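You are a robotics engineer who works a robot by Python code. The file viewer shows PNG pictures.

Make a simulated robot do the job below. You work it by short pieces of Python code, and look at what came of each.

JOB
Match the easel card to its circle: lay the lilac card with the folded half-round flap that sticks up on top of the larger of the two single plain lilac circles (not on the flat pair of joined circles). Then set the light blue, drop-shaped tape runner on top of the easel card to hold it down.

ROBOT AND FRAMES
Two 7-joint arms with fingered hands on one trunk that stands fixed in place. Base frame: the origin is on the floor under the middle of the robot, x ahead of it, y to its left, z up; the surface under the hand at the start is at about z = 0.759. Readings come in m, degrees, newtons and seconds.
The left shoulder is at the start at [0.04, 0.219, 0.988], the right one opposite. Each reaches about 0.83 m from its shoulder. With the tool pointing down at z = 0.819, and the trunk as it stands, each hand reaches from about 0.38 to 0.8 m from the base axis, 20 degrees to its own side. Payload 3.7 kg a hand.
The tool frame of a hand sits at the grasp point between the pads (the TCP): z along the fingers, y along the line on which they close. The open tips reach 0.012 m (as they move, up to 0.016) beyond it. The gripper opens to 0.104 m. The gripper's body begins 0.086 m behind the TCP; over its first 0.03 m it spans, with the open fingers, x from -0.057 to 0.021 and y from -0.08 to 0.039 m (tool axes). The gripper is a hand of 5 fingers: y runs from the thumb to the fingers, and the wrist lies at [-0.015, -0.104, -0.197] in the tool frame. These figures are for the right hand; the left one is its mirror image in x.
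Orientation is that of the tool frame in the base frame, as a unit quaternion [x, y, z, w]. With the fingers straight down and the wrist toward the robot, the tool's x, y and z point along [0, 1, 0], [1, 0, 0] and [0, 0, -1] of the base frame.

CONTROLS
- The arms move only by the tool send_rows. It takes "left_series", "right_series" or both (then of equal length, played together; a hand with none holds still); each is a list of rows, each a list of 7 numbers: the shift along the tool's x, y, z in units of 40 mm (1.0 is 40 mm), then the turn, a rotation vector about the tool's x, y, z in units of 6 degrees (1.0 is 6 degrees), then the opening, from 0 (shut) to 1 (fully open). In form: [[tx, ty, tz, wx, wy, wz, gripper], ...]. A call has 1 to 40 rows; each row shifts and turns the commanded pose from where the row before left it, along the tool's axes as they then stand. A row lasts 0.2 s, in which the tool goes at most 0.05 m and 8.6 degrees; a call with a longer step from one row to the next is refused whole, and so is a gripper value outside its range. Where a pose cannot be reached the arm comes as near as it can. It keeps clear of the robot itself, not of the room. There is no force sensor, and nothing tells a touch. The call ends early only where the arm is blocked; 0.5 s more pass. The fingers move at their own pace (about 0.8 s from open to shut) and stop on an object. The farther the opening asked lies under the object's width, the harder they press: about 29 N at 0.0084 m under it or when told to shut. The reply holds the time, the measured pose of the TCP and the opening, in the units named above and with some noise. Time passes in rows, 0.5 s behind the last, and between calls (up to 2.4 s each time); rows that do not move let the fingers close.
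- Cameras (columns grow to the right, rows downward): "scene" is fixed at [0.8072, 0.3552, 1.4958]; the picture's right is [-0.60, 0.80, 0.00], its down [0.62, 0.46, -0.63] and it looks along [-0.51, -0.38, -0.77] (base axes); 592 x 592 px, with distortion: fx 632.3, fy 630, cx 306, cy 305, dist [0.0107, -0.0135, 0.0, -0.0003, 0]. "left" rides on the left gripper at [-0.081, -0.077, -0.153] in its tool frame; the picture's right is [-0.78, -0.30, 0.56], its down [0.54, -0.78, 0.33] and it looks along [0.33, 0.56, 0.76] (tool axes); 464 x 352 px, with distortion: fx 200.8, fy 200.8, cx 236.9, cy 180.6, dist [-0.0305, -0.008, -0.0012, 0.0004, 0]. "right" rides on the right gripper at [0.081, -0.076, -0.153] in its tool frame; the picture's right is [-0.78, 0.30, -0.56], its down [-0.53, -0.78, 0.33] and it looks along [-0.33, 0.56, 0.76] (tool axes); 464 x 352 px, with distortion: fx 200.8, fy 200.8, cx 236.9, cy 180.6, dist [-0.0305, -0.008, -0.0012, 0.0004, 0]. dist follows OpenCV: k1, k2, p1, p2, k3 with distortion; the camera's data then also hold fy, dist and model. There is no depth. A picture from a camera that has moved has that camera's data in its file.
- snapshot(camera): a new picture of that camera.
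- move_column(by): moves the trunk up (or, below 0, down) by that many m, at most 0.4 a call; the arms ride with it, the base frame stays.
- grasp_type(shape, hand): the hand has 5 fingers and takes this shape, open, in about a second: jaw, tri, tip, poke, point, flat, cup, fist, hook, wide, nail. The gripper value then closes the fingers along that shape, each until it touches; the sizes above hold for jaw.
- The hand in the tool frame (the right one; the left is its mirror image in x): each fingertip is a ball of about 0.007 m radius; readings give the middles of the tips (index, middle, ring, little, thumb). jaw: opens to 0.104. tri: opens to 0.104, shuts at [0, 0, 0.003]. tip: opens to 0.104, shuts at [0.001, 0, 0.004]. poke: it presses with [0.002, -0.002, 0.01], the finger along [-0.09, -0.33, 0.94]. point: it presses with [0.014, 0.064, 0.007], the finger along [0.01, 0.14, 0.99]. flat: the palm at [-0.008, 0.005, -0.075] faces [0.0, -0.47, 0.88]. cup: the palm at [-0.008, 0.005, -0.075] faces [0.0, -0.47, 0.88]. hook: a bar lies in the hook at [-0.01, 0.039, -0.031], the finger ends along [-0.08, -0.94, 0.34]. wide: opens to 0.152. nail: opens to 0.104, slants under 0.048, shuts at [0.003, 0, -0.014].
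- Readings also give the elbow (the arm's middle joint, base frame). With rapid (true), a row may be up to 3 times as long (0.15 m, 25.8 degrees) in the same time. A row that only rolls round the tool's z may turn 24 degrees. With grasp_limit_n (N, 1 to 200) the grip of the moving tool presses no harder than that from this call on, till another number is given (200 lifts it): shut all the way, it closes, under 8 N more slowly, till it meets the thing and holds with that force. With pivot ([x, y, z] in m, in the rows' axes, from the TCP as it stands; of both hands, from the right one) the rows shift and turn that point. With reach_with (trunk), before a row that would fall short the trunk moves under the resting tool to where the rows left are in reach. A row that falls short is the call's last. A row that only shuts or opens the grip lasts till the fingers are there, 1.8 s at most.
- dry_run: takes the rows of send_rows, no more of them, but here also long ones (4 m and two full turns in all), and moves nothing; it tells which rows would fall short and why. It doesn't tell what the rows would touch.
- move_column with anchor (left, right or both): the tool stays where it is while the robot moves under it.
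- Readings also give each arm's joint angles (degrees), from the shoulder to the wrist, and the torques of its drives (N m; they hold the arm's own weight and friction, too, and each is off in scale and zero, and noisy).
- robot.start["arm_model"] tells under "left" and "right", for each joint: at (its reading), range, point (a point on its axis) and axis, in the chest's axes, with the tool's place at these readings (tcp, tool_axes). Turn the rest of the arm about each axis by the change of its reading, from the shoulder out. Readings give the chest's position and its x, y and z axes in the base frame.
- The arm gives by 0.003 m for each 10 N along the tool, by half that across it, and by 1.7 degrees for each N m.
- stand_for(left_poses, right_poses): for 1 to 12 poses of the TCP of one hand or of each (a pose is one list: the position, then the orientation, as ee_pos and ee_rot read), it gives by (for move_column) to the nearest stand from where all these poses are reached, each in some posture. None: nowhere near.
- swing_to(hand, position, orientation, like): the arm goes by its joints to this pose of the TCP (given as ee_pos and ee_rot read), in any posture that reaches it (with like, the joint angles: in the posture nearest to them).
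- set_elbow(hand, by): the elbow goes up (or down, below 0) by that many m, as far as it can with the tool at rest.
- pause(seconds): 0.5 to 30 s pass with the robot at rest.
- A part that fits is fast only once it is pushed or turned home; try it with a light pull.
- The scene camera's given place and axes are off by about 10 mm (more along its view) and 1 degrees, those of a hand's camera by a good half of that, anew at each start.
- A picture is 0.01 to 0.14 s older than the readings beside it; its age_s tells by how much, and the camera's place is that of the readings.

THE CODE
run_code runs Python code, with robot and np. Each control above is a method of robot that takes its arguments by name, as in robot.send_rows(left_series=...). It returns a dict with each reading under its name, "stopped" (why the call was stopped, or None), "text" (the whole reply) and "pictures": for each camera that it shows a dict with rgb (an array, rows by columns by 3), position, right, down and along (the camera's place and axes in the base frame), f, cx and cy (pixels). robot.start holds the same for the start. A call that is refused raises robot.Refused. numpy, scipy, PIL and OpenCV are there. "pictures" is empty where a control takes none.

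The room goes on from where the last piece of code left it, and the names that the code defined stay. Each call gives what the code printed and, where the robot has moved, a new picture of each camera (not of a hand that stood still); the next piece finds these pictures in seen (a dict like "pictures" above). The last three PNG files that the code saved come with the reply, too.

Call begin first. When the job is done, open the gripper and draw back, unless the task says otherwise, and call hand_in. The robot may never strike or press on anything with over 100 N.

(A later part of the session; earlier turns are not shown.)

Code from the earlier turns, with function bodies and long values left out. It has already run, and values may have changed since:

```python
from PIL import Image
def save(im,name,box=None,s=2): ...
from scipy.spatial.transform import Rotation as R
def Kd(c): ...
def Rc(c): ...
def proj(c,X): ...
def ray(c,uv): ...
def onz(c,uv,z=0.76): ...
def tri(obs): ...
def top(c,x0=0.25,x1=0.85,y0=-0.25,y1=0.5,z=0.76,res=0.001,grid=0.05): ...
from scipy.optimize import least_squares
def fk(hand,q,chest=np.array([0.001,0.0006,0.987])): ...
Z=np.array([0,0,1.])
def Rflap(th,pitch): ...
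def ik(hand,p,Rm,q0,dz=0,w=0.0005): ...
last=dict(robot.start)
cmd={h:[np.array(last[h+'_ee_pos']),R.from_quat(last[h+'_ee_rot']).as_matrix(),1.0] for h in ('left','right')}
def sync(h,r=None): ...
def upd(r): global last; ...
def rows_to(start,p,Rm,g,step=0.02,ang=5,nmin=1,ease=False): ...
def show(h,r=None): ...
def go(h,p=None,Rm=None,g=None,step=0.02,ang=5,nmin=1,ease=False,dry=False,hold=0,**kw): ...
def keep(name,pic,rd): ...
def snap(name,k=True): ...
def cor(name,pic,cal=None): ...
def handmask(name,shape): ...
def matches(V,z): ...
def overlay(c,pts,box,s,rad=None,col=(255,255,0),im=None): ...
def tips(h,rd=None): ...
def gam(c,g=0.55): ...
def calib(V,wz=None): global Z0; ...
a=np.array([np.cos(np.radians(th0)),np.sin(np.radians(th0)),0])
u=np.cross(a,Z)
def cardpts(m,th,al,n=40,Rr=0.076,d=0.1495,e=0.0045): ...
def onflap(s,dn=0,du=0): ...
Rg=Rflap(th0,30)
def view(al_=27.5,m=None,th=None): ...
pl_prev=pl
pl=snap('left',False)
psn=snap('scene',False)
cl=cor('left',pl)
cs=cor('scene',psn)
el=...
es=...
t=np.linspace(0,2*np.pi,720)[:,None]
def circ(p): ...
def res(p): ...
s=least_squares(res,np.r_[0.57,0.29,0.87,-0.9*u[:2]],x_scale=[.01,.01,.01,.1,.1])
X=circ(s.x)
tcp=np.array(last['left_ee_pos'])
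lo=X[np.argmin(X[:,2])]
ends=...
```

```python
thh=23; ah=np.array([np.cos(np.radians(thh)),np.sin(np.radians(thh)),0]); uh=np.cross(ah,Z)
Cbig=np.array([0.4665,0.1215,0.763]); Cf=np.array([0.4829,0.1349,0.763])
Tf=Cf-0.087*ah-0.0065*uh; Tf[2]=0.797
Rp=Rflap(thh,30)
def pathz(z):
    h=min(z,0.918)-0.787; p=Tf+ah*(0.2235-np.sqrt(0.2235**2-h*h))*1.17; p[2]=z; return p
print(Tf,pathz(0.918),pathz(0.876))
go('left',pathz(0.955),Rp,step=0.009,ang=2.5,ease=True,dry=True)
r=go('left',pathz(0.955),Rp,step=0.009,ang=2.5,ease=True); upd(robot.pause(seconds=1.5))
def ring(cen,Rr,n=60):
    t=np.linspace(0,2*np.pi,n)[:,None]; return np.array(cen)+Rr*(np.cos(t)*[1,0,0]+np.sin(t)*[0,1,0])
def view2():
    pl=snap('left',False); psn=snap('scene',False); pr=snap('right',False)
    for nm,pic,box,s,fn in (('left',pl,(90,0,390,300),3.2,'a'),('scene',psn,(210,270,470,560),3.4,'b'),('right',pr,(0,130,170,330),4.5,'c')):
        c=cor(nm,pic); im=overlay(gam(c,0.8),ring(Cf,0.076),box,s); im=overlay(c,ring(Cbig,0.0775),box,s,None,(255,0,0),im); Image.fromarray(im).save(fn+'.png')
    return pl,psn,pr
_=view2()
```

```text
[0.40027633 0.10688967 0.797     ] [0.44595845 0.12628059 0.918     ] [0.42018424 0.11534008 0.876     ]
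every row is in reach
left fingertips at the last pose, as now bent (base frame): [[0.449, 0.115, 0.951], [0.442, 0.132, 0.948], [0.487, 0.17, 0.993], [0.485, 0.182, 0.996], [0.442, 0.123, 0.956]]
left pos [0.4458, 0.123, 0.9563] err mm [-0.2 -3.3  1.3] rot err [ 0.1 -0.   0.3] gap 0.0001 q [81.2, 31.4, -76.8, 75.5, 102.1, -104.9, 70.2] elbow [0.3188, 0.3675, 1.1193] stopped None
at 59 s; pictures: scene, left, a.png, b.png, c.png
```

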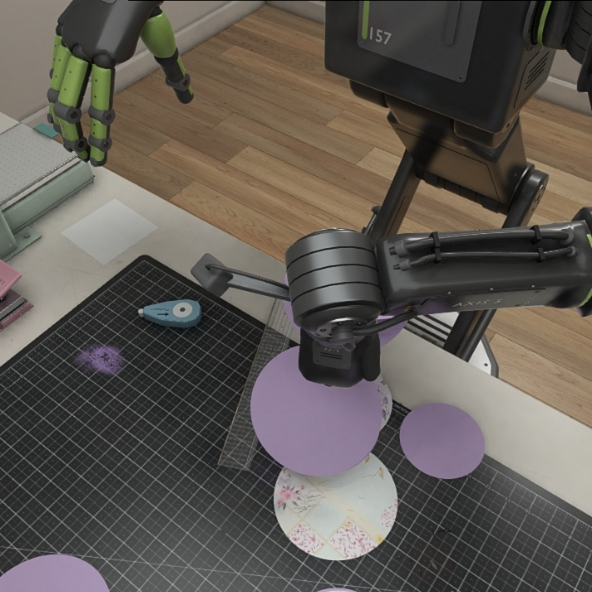

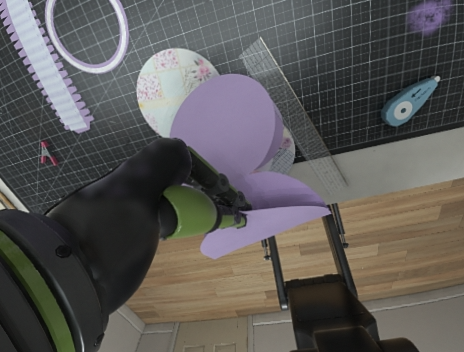

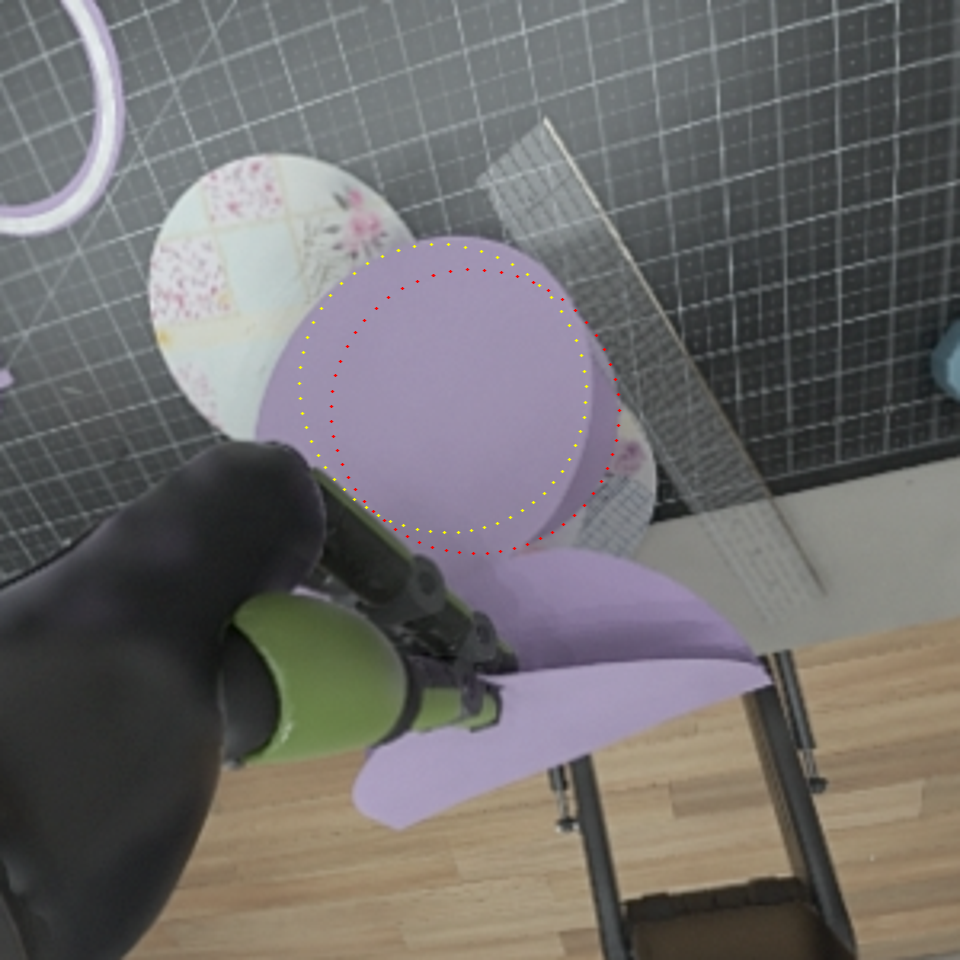

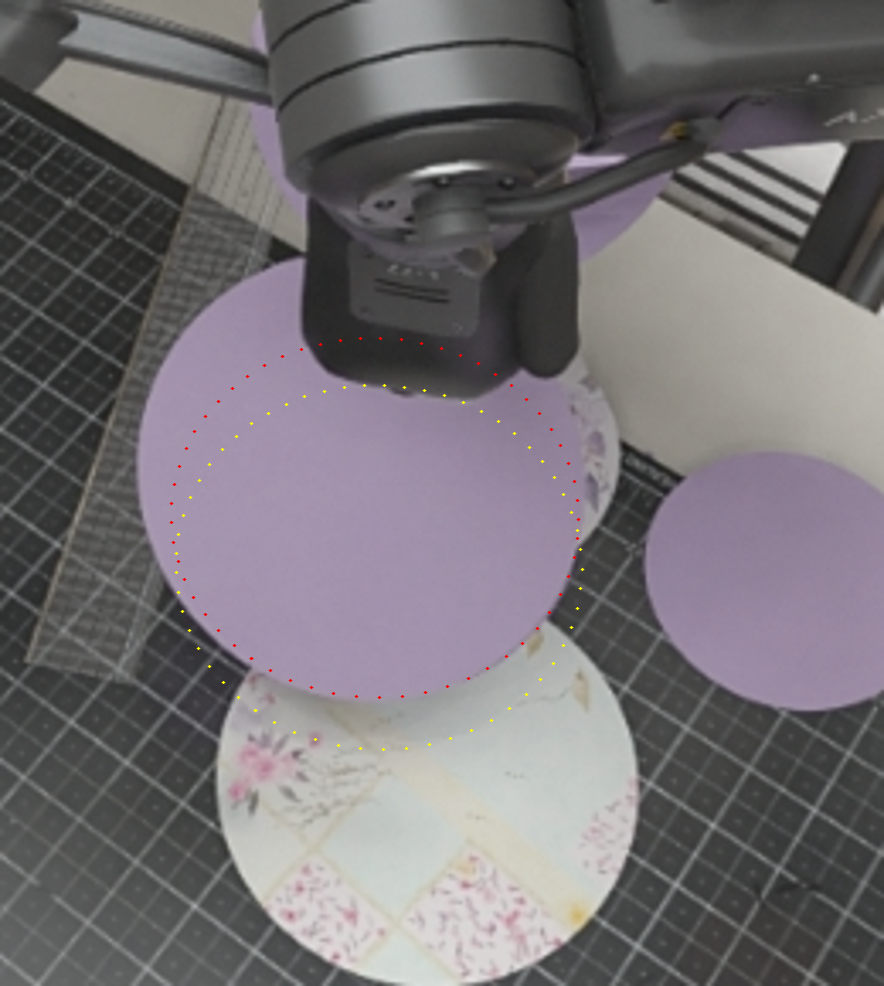

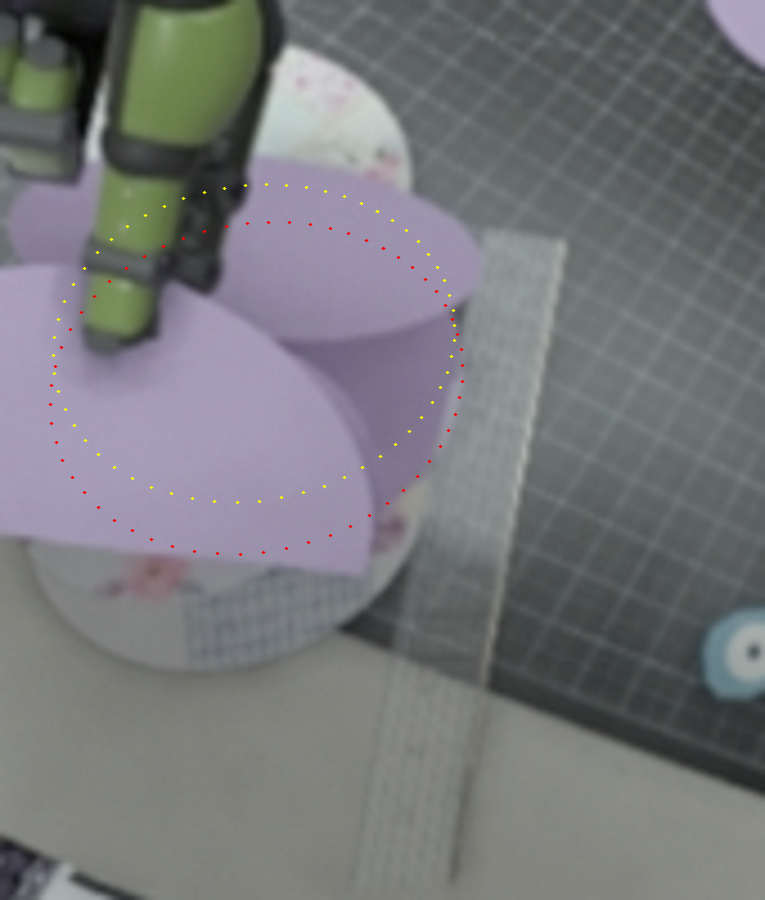

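```python
def gopath(h,pts,Rm,g=None,**kw):
    g=cmd[h][2] if g is None else g
    st=[cmd[h][0],cmd[h][1],g]; rows=[]
    for p in pts:
        rows+=rows_to(st,p,Rm,g,0.02,5); st=[np.array(p),Rm,g]
    assert len(rows)<=40
    r=upd(robot.send_rows(**{h+'_series':rows},**kw))
    if r['stopped']: print('STOPPED',r['text']); sync(h); return r
    cmd[h]=st; show(h); return r
cmd['left'][0]=np.array(last['left_ee_pos'])
r=gopath('left',[pathz(z) for z in np.arange(0.951,0.869,-0.004)],Rp)
_=view2()
```

```text
left pos [0.4184, 0.1148, 0.8698] err mm [ 0.5  0.4 -1.2] rot err [ 0.1 -0.   0.3] gap 0.0001 q [73.4, 33.4, -80.9, 81.3, 98.0, -95.2, 71.1] elbow [0.307, 0.3768, 1.0766] stopped None
at 64 s; pictures: scene, left, a.png, b.png, c.png
```

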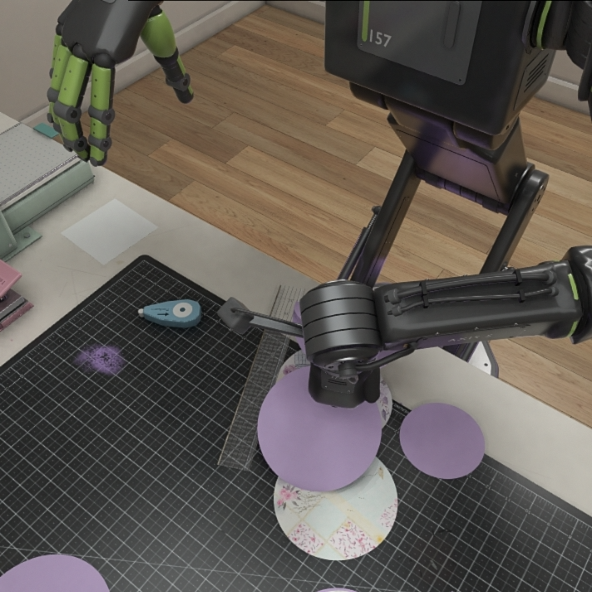

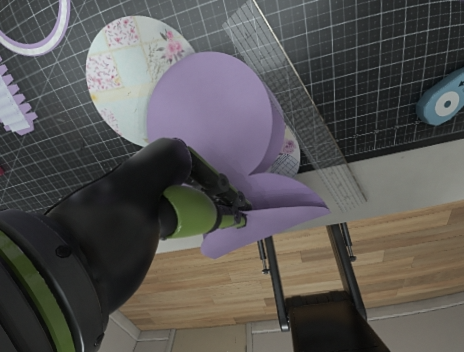

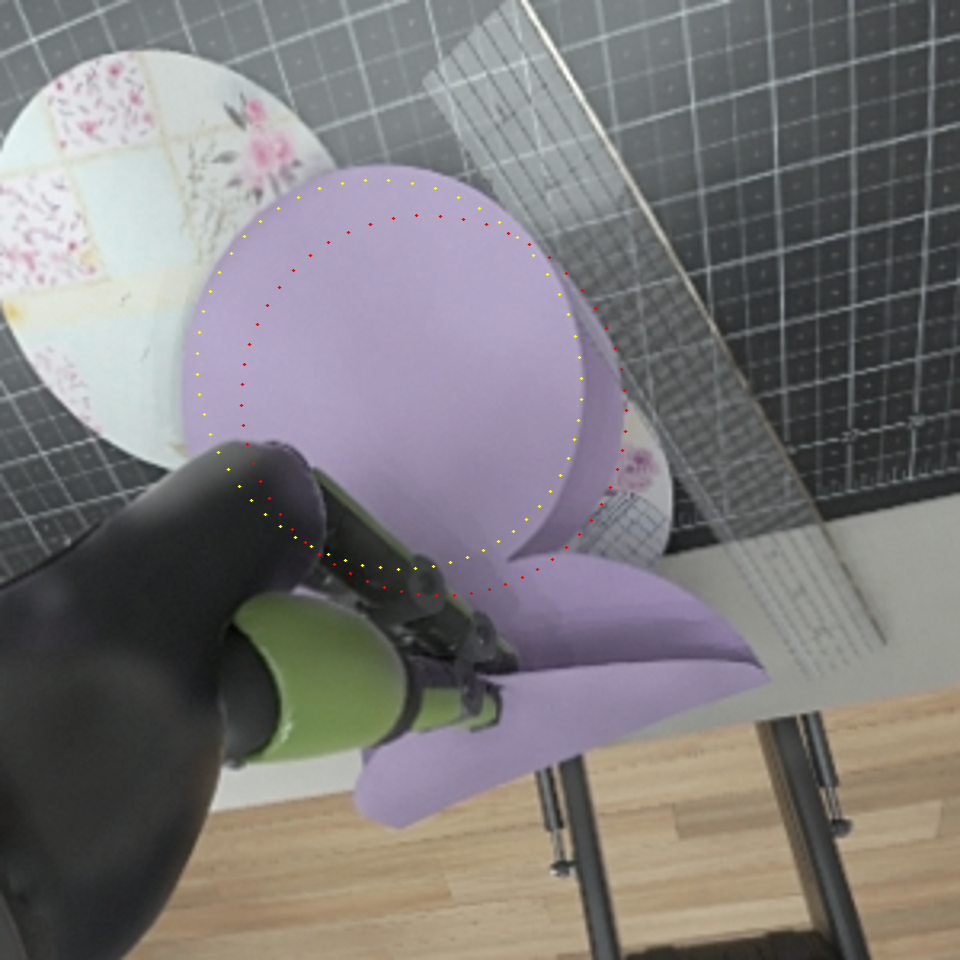

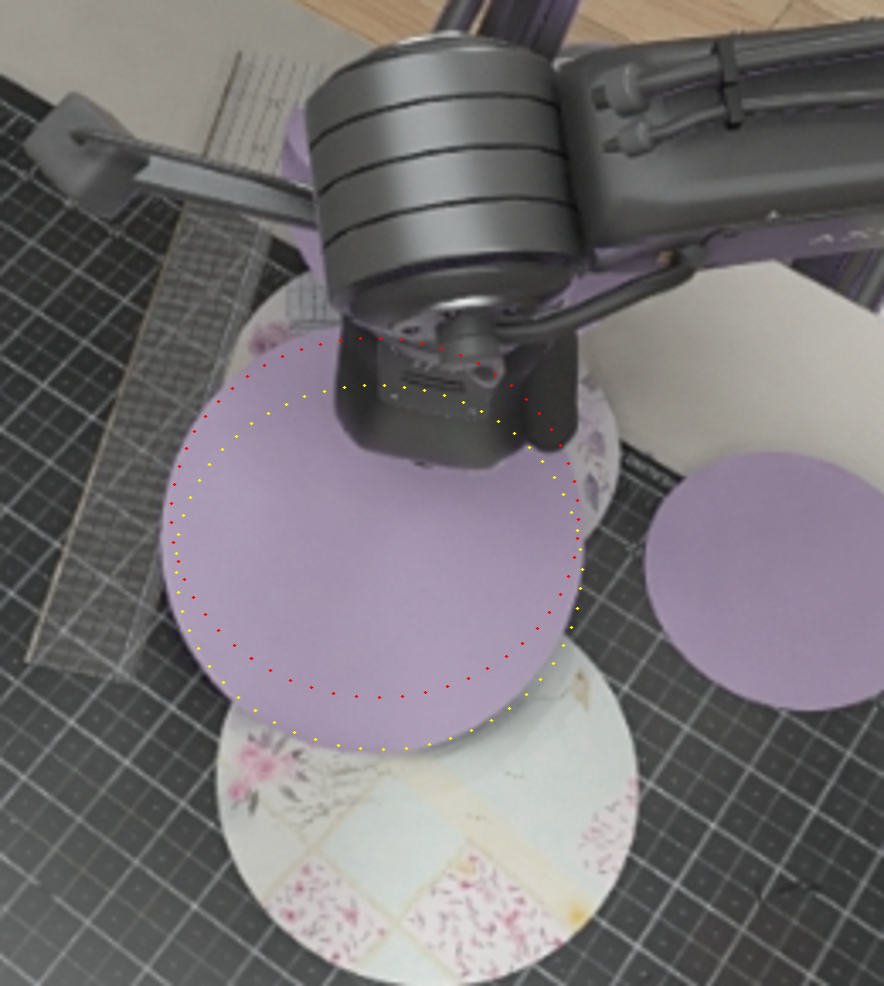

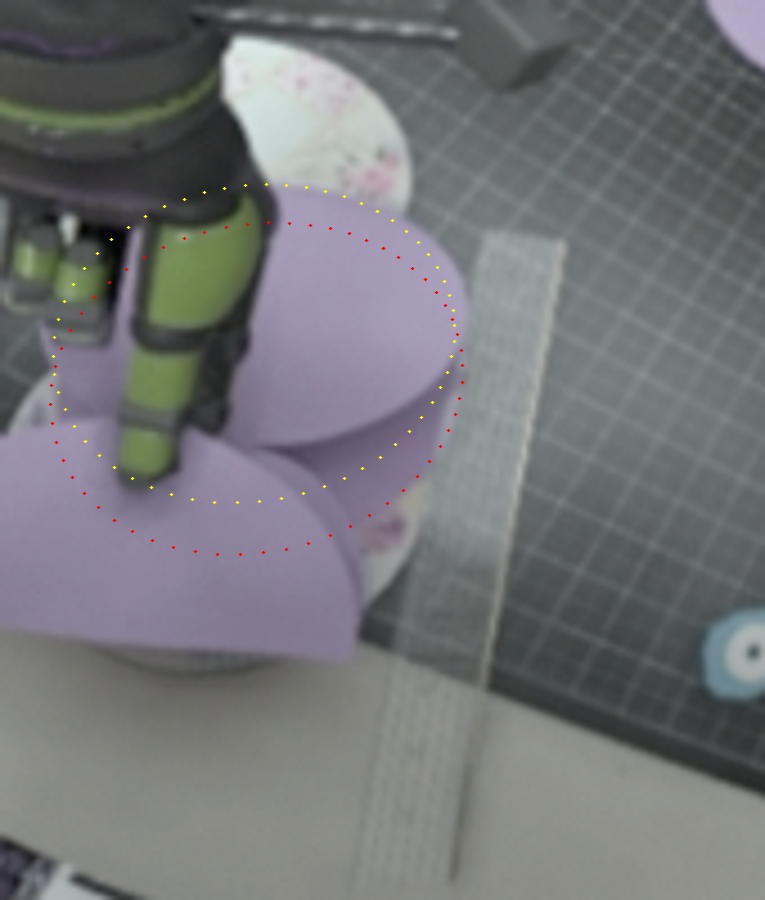

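```python
r=gopath('left',[pathz(z) for z in np.linspace(0.867,0.798,22)],Rp)
_=view2()
```

```text
left pos [0.4015, 0.1098, 0.7969] err mm [ 0.9  2.8 -1.1] rot err [ 0.1 -0.   0.3] gap 0.0001 q [66.0, 32.2, -83.0, 80.0, 92.7, -88.3, 69.6] elbow [0.2979, 0.3727, 1.0411] stopped None
at 68 s; pictures: scene, left, a.png, b.png, c.png
```

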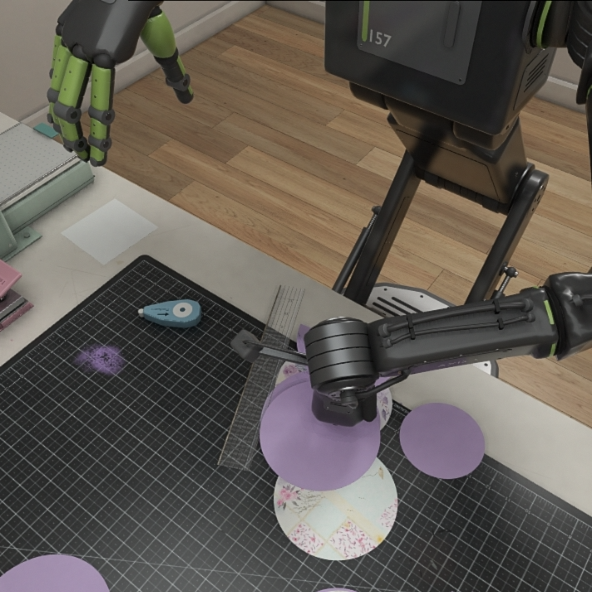

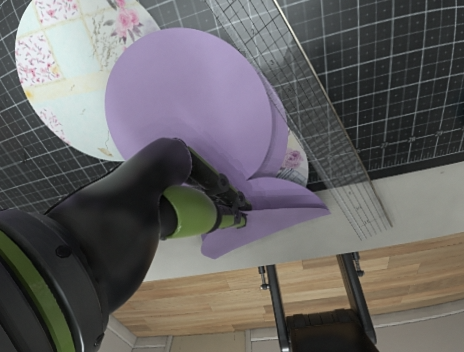

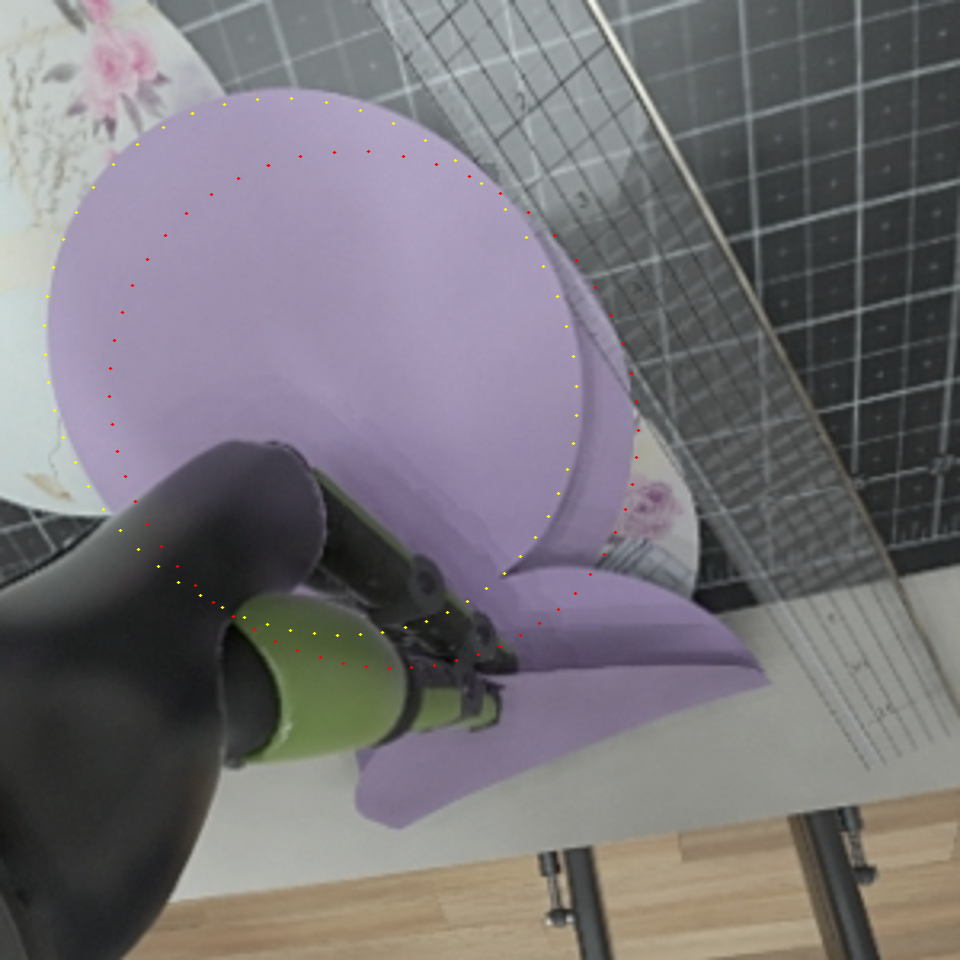

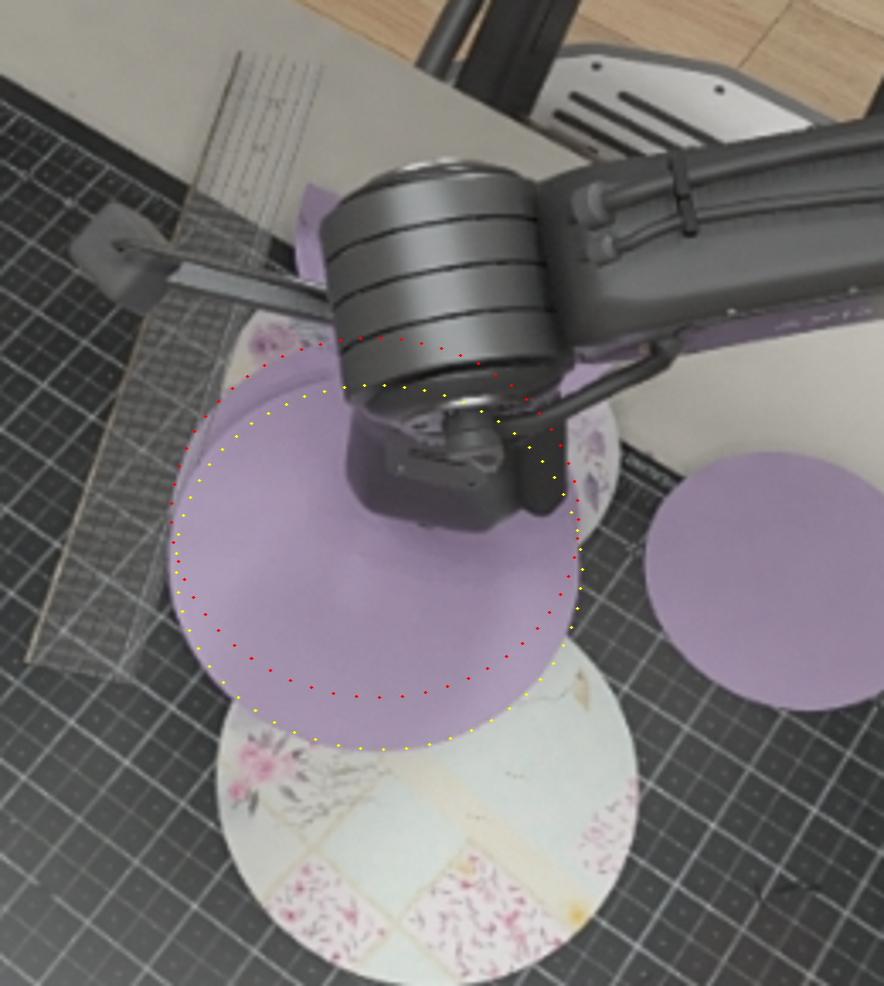

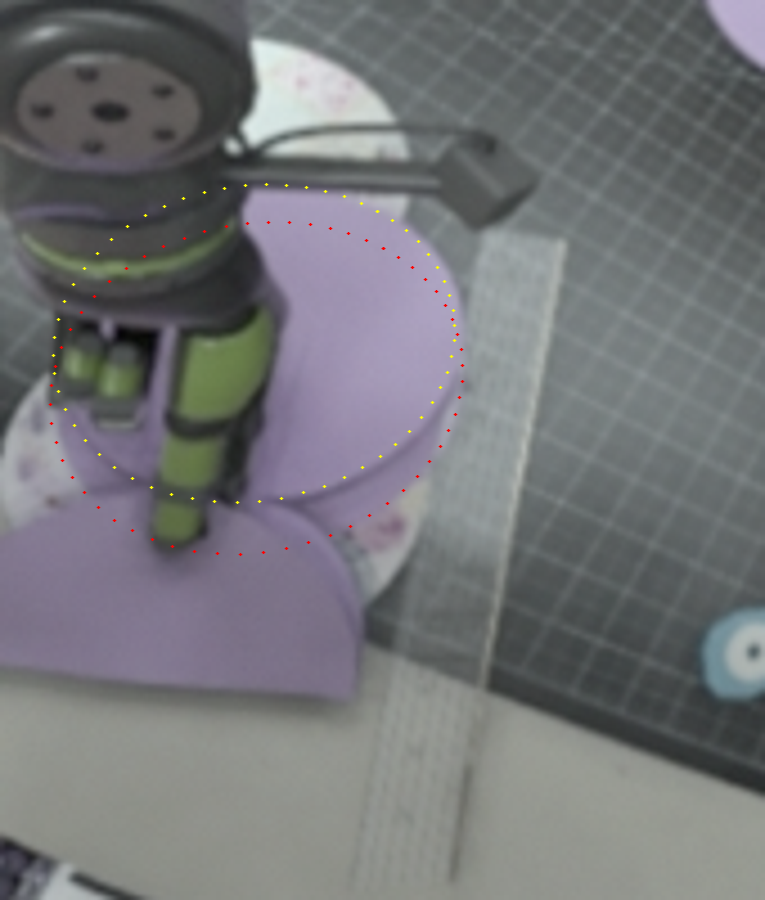

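```python
r=go('left',cmd['left'][0]-0.003*uh,Rp,step=0.001)
r=go('left',g=0.07,hold=2); print(r['left_fingertips'])
r=go('left',g=0.13,hold=3); print(r['left_fingertips'])
_=view2()
```

```text
left pos [0.4023, 0.1111, 0.7978] err mm [ 2.9  1.3 -0.2] rot err [-0.  -0.   0.5] gap 0.0001 q [65.9, 32.8, -82.9, 80.7, 92.7, -88.3, 69.6] elbow [0.2954, 0.3729, 1.041] stopped None
left pos [0.4024, 0.111, 0.7979] err mm [ 3.   1.2 -0.1] rot err [-0.  -0.   0.5] gap 0.0081 q [66.0, 32.7, -82.9, 80.6, 92.7, -88.3, 69.6] elbow [0.2929, 0.3735, 1.0414] stopped None
[[-0.0099, 0.0109, 0.0038], [0.0092, 0.0111, 0.0039], [0.0246, -0.0072, -0.0562], [0.0366, -0.0078, -0.0619], [0.0004, -0.0118, 0.0032]]
left pos [0.4024, 0.111, 0.7979] err mm [ 3.   1.2 -0.1] rot err [-0.  -0.   0.5] gap 0.0131 q [66.0, 32.7, -82.9, 80.6, 92.7, -88.3, 69.6] elbow [0.2929, 0.3735, 1.0414] stopped None
[[-0.0089, 0.0138, 0.0037], [0.009, 0.0135, 0.0033], [0.0246, -0.0072, -0.0562], [0.0366, -0.0078, -0.0619], [0.0004, -0.0145, 0.0039]]
at 72 s; pictures: scene, left, a.png, b.png, c.png
```

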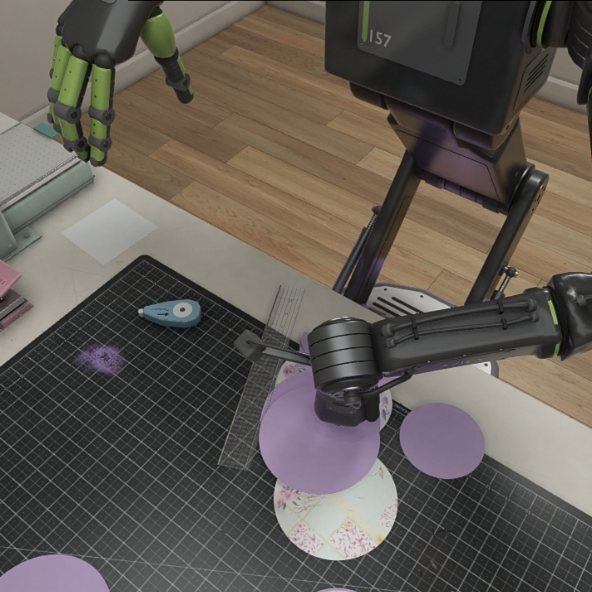

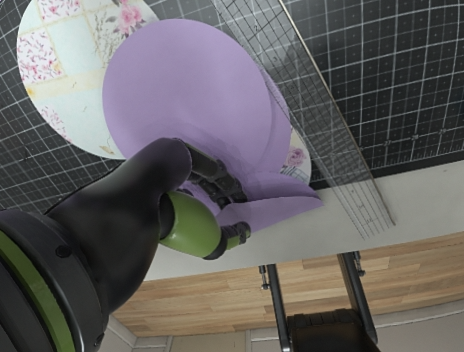

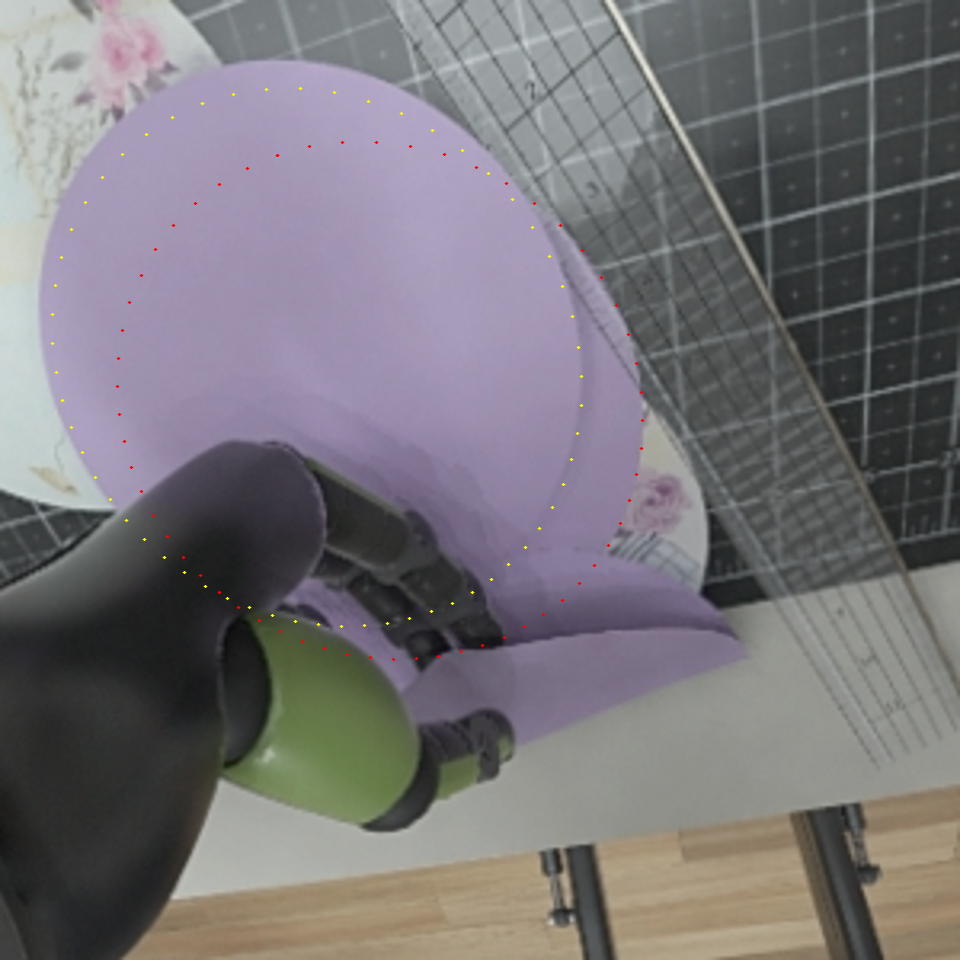

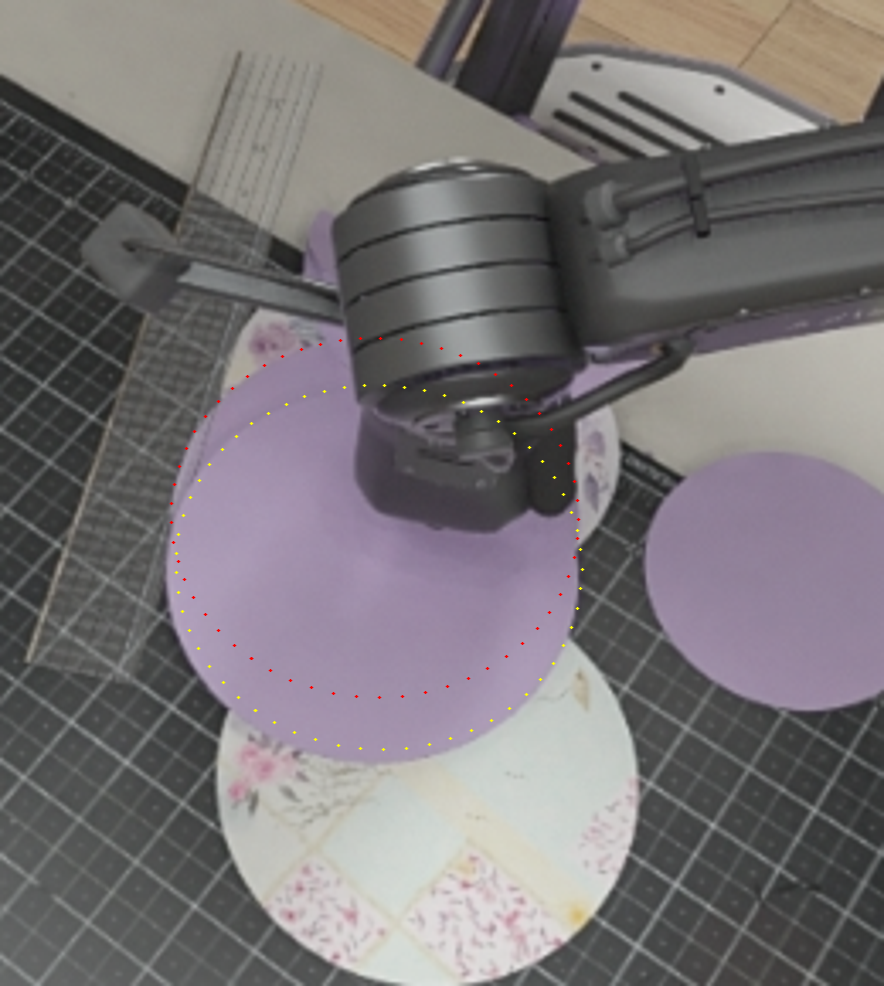

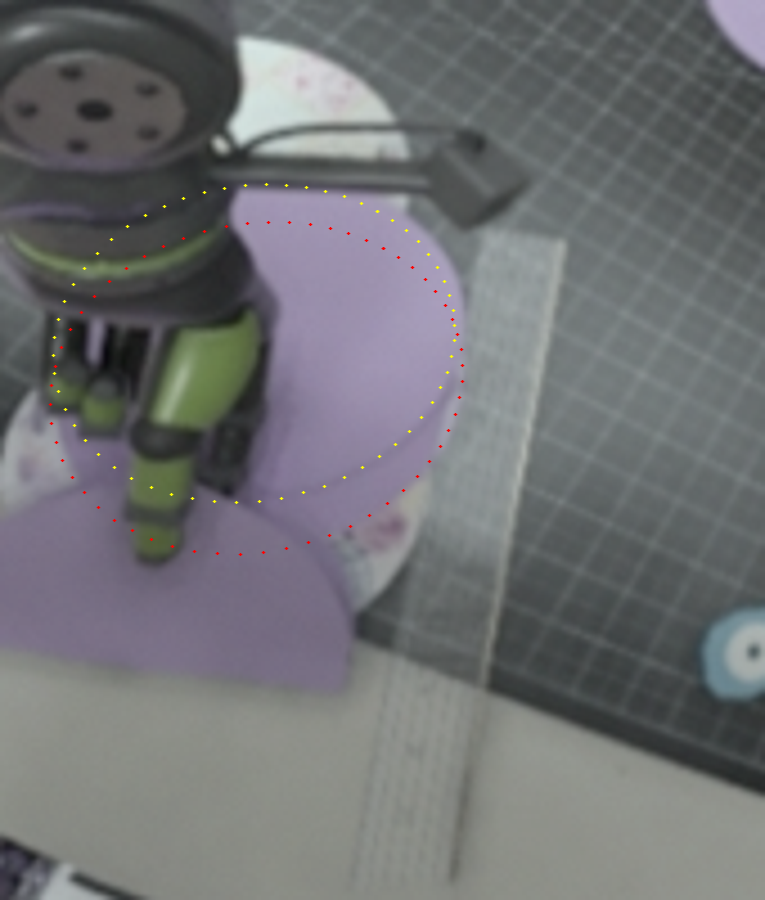

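```python
p=cmd['left'][0].copy()
r=gopath('left',[p+ah*d+Z*(-0.0012+d*np.tan(np.radians(24))) for d in np.arange(0.001,0.045,0.003)],Rp)
_=view2()
```

```text
left pos [0.4403, 0.1278, 0.8155] err mm [ 1.3  1.2 -0.4] rot err [ 0.  -0.1  0.4] gap 0.0131 q [68.9, 30.1, -81.4, 70.5, 94.0, -92.2, 62.6] elbow [0.3074, 0.3625, 1.0504] stopped None
at 75 s; pictures: scene, left, a.png, b.png, c.png
```

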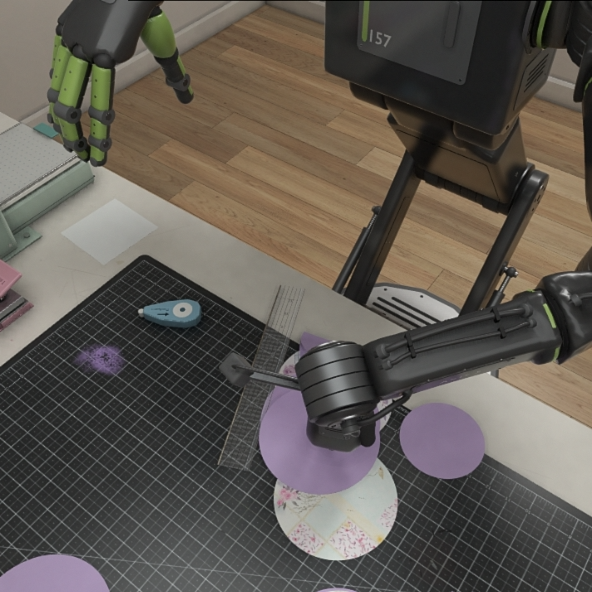

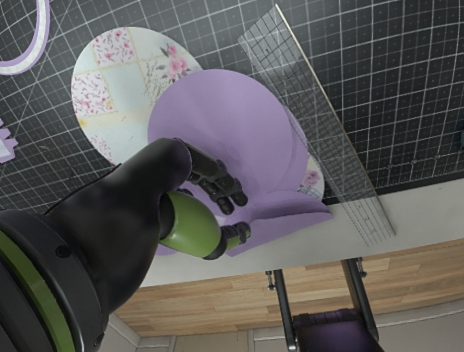

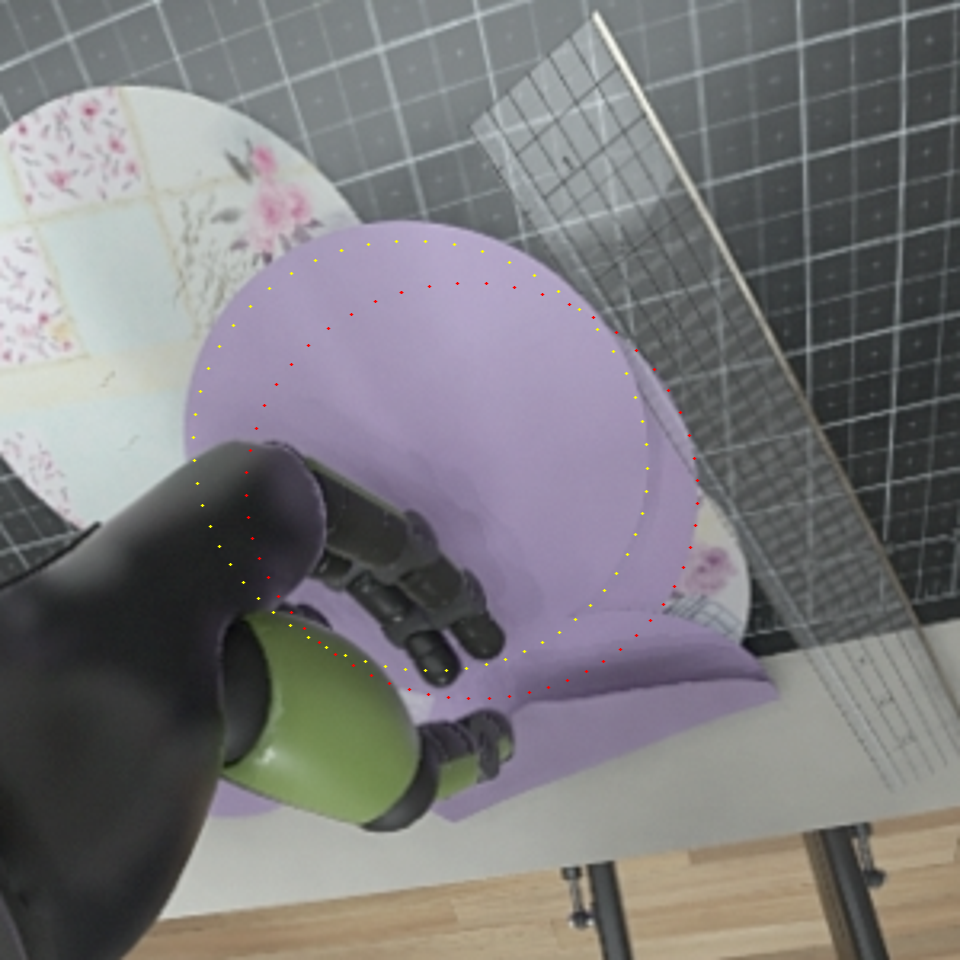

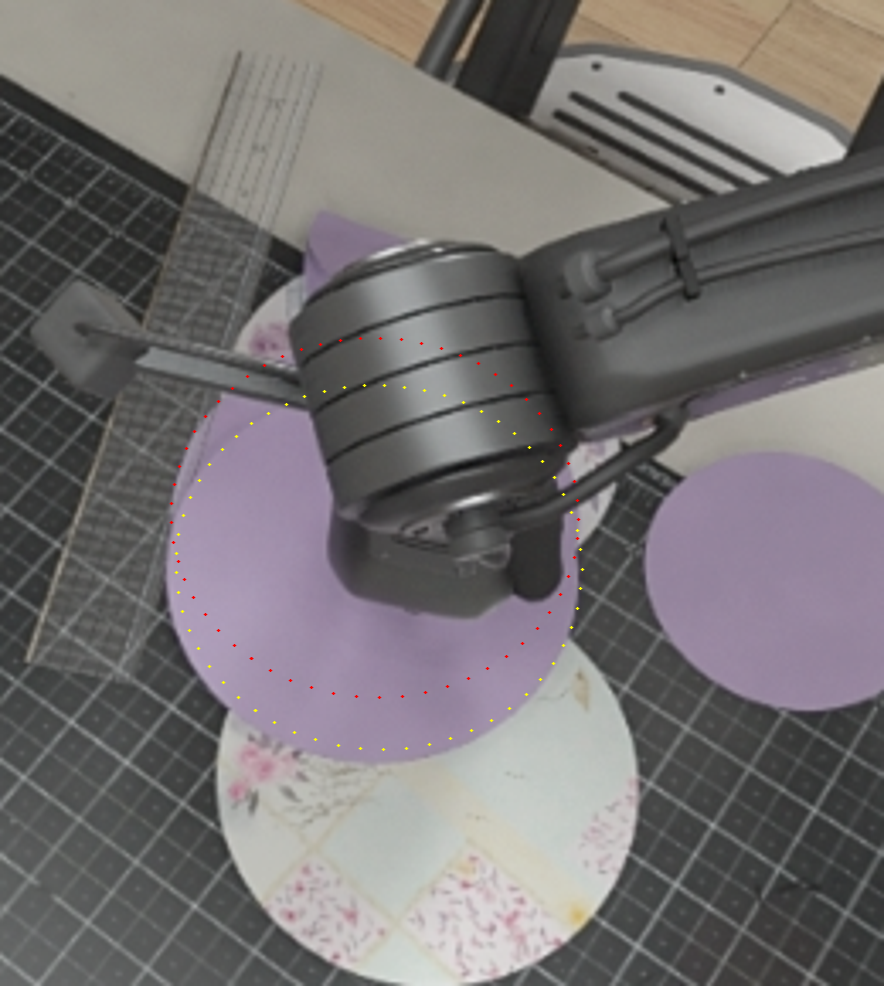

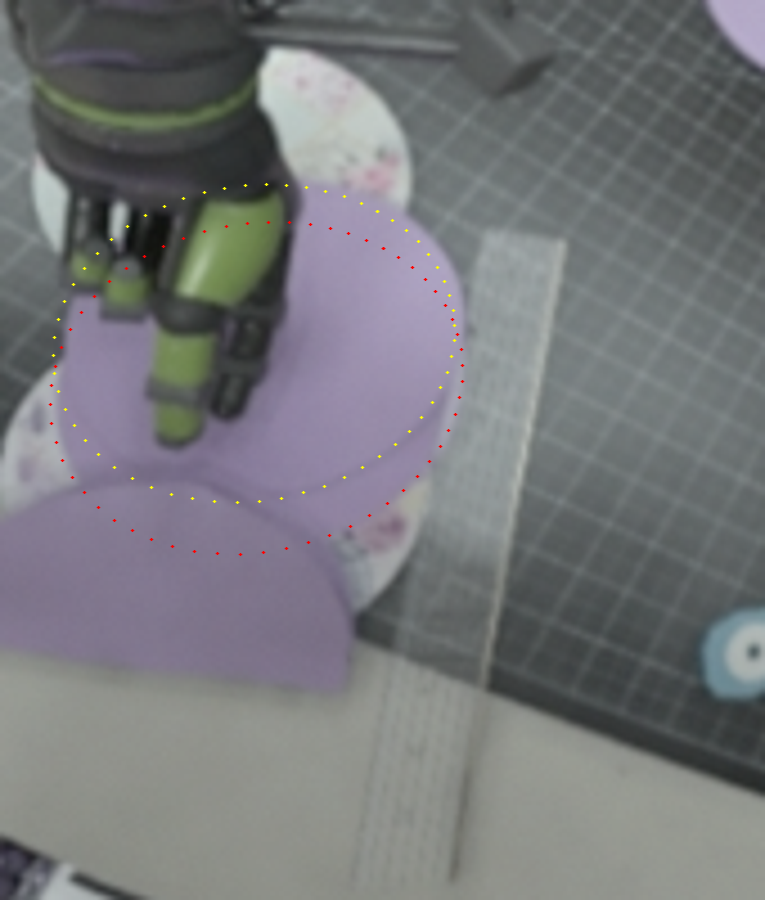

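```python
r=go('left',cmd['left'][0]+ah*0.01+Z*0.10,Rp,step=0.015,ease=True)
Rd=np.array([[0,1,0],[1,0,0],[0,0,-1.]]).T
go('left',[0.45,0.36,0.98],Rd,dry=True,ang=4,ease=True)
r=go('left',[0.45,0.36,0.98],Rd,ang=4,ease=True)
pl=snap('left'); psn=snap('scene',False)
Image.fromarray(top(cor('scene',psn),0.27,0.66,-0.25,0.34,0.763,0.0005)).save('a.png')
Image.fromarray(top(cor('left',pl),0.27,0.66,-0.05,0.34,0.763,0.0005)).save('b.png')
save(psn['rgb'],'c.png',(220,290,460,540),4)
```

```text
left pos [0.4499, 0.1319, 0.9148] err mm [ 1.7  1.4 -1.1] rot err [-0.1 -0.2  0.1] gap 0.0131 q [77.9, 31.7, -78.2, 73.9, 99.5, -101.7, 66.5] elbow [0.3152, 0.3661, 1.098] stopped None
every row is in reach
left fingertips at the last pose, as now bent (base frame): [[0.464, 0.353, 0.975], [0.464, 0.371, 0.975], [0.442, 0.387, 1.035], [0.441, 0.398, 1.041], [0.435, 0.362, 0.976]]
left pos [0.4489, 0.3622, 0.9787] err mm [-1.1  2.2 -1.3] rot err [-0.2 -0.4  0.5] gap 0.0131 q [77.3, 83.4, -72.1, 119.9, 67.9, -65.6, 40.8] elbow [0.0945, 0.5313, 1.1522] stopped None
at 83 s; pictures: scene, left, a.png, b.png, c.png
```

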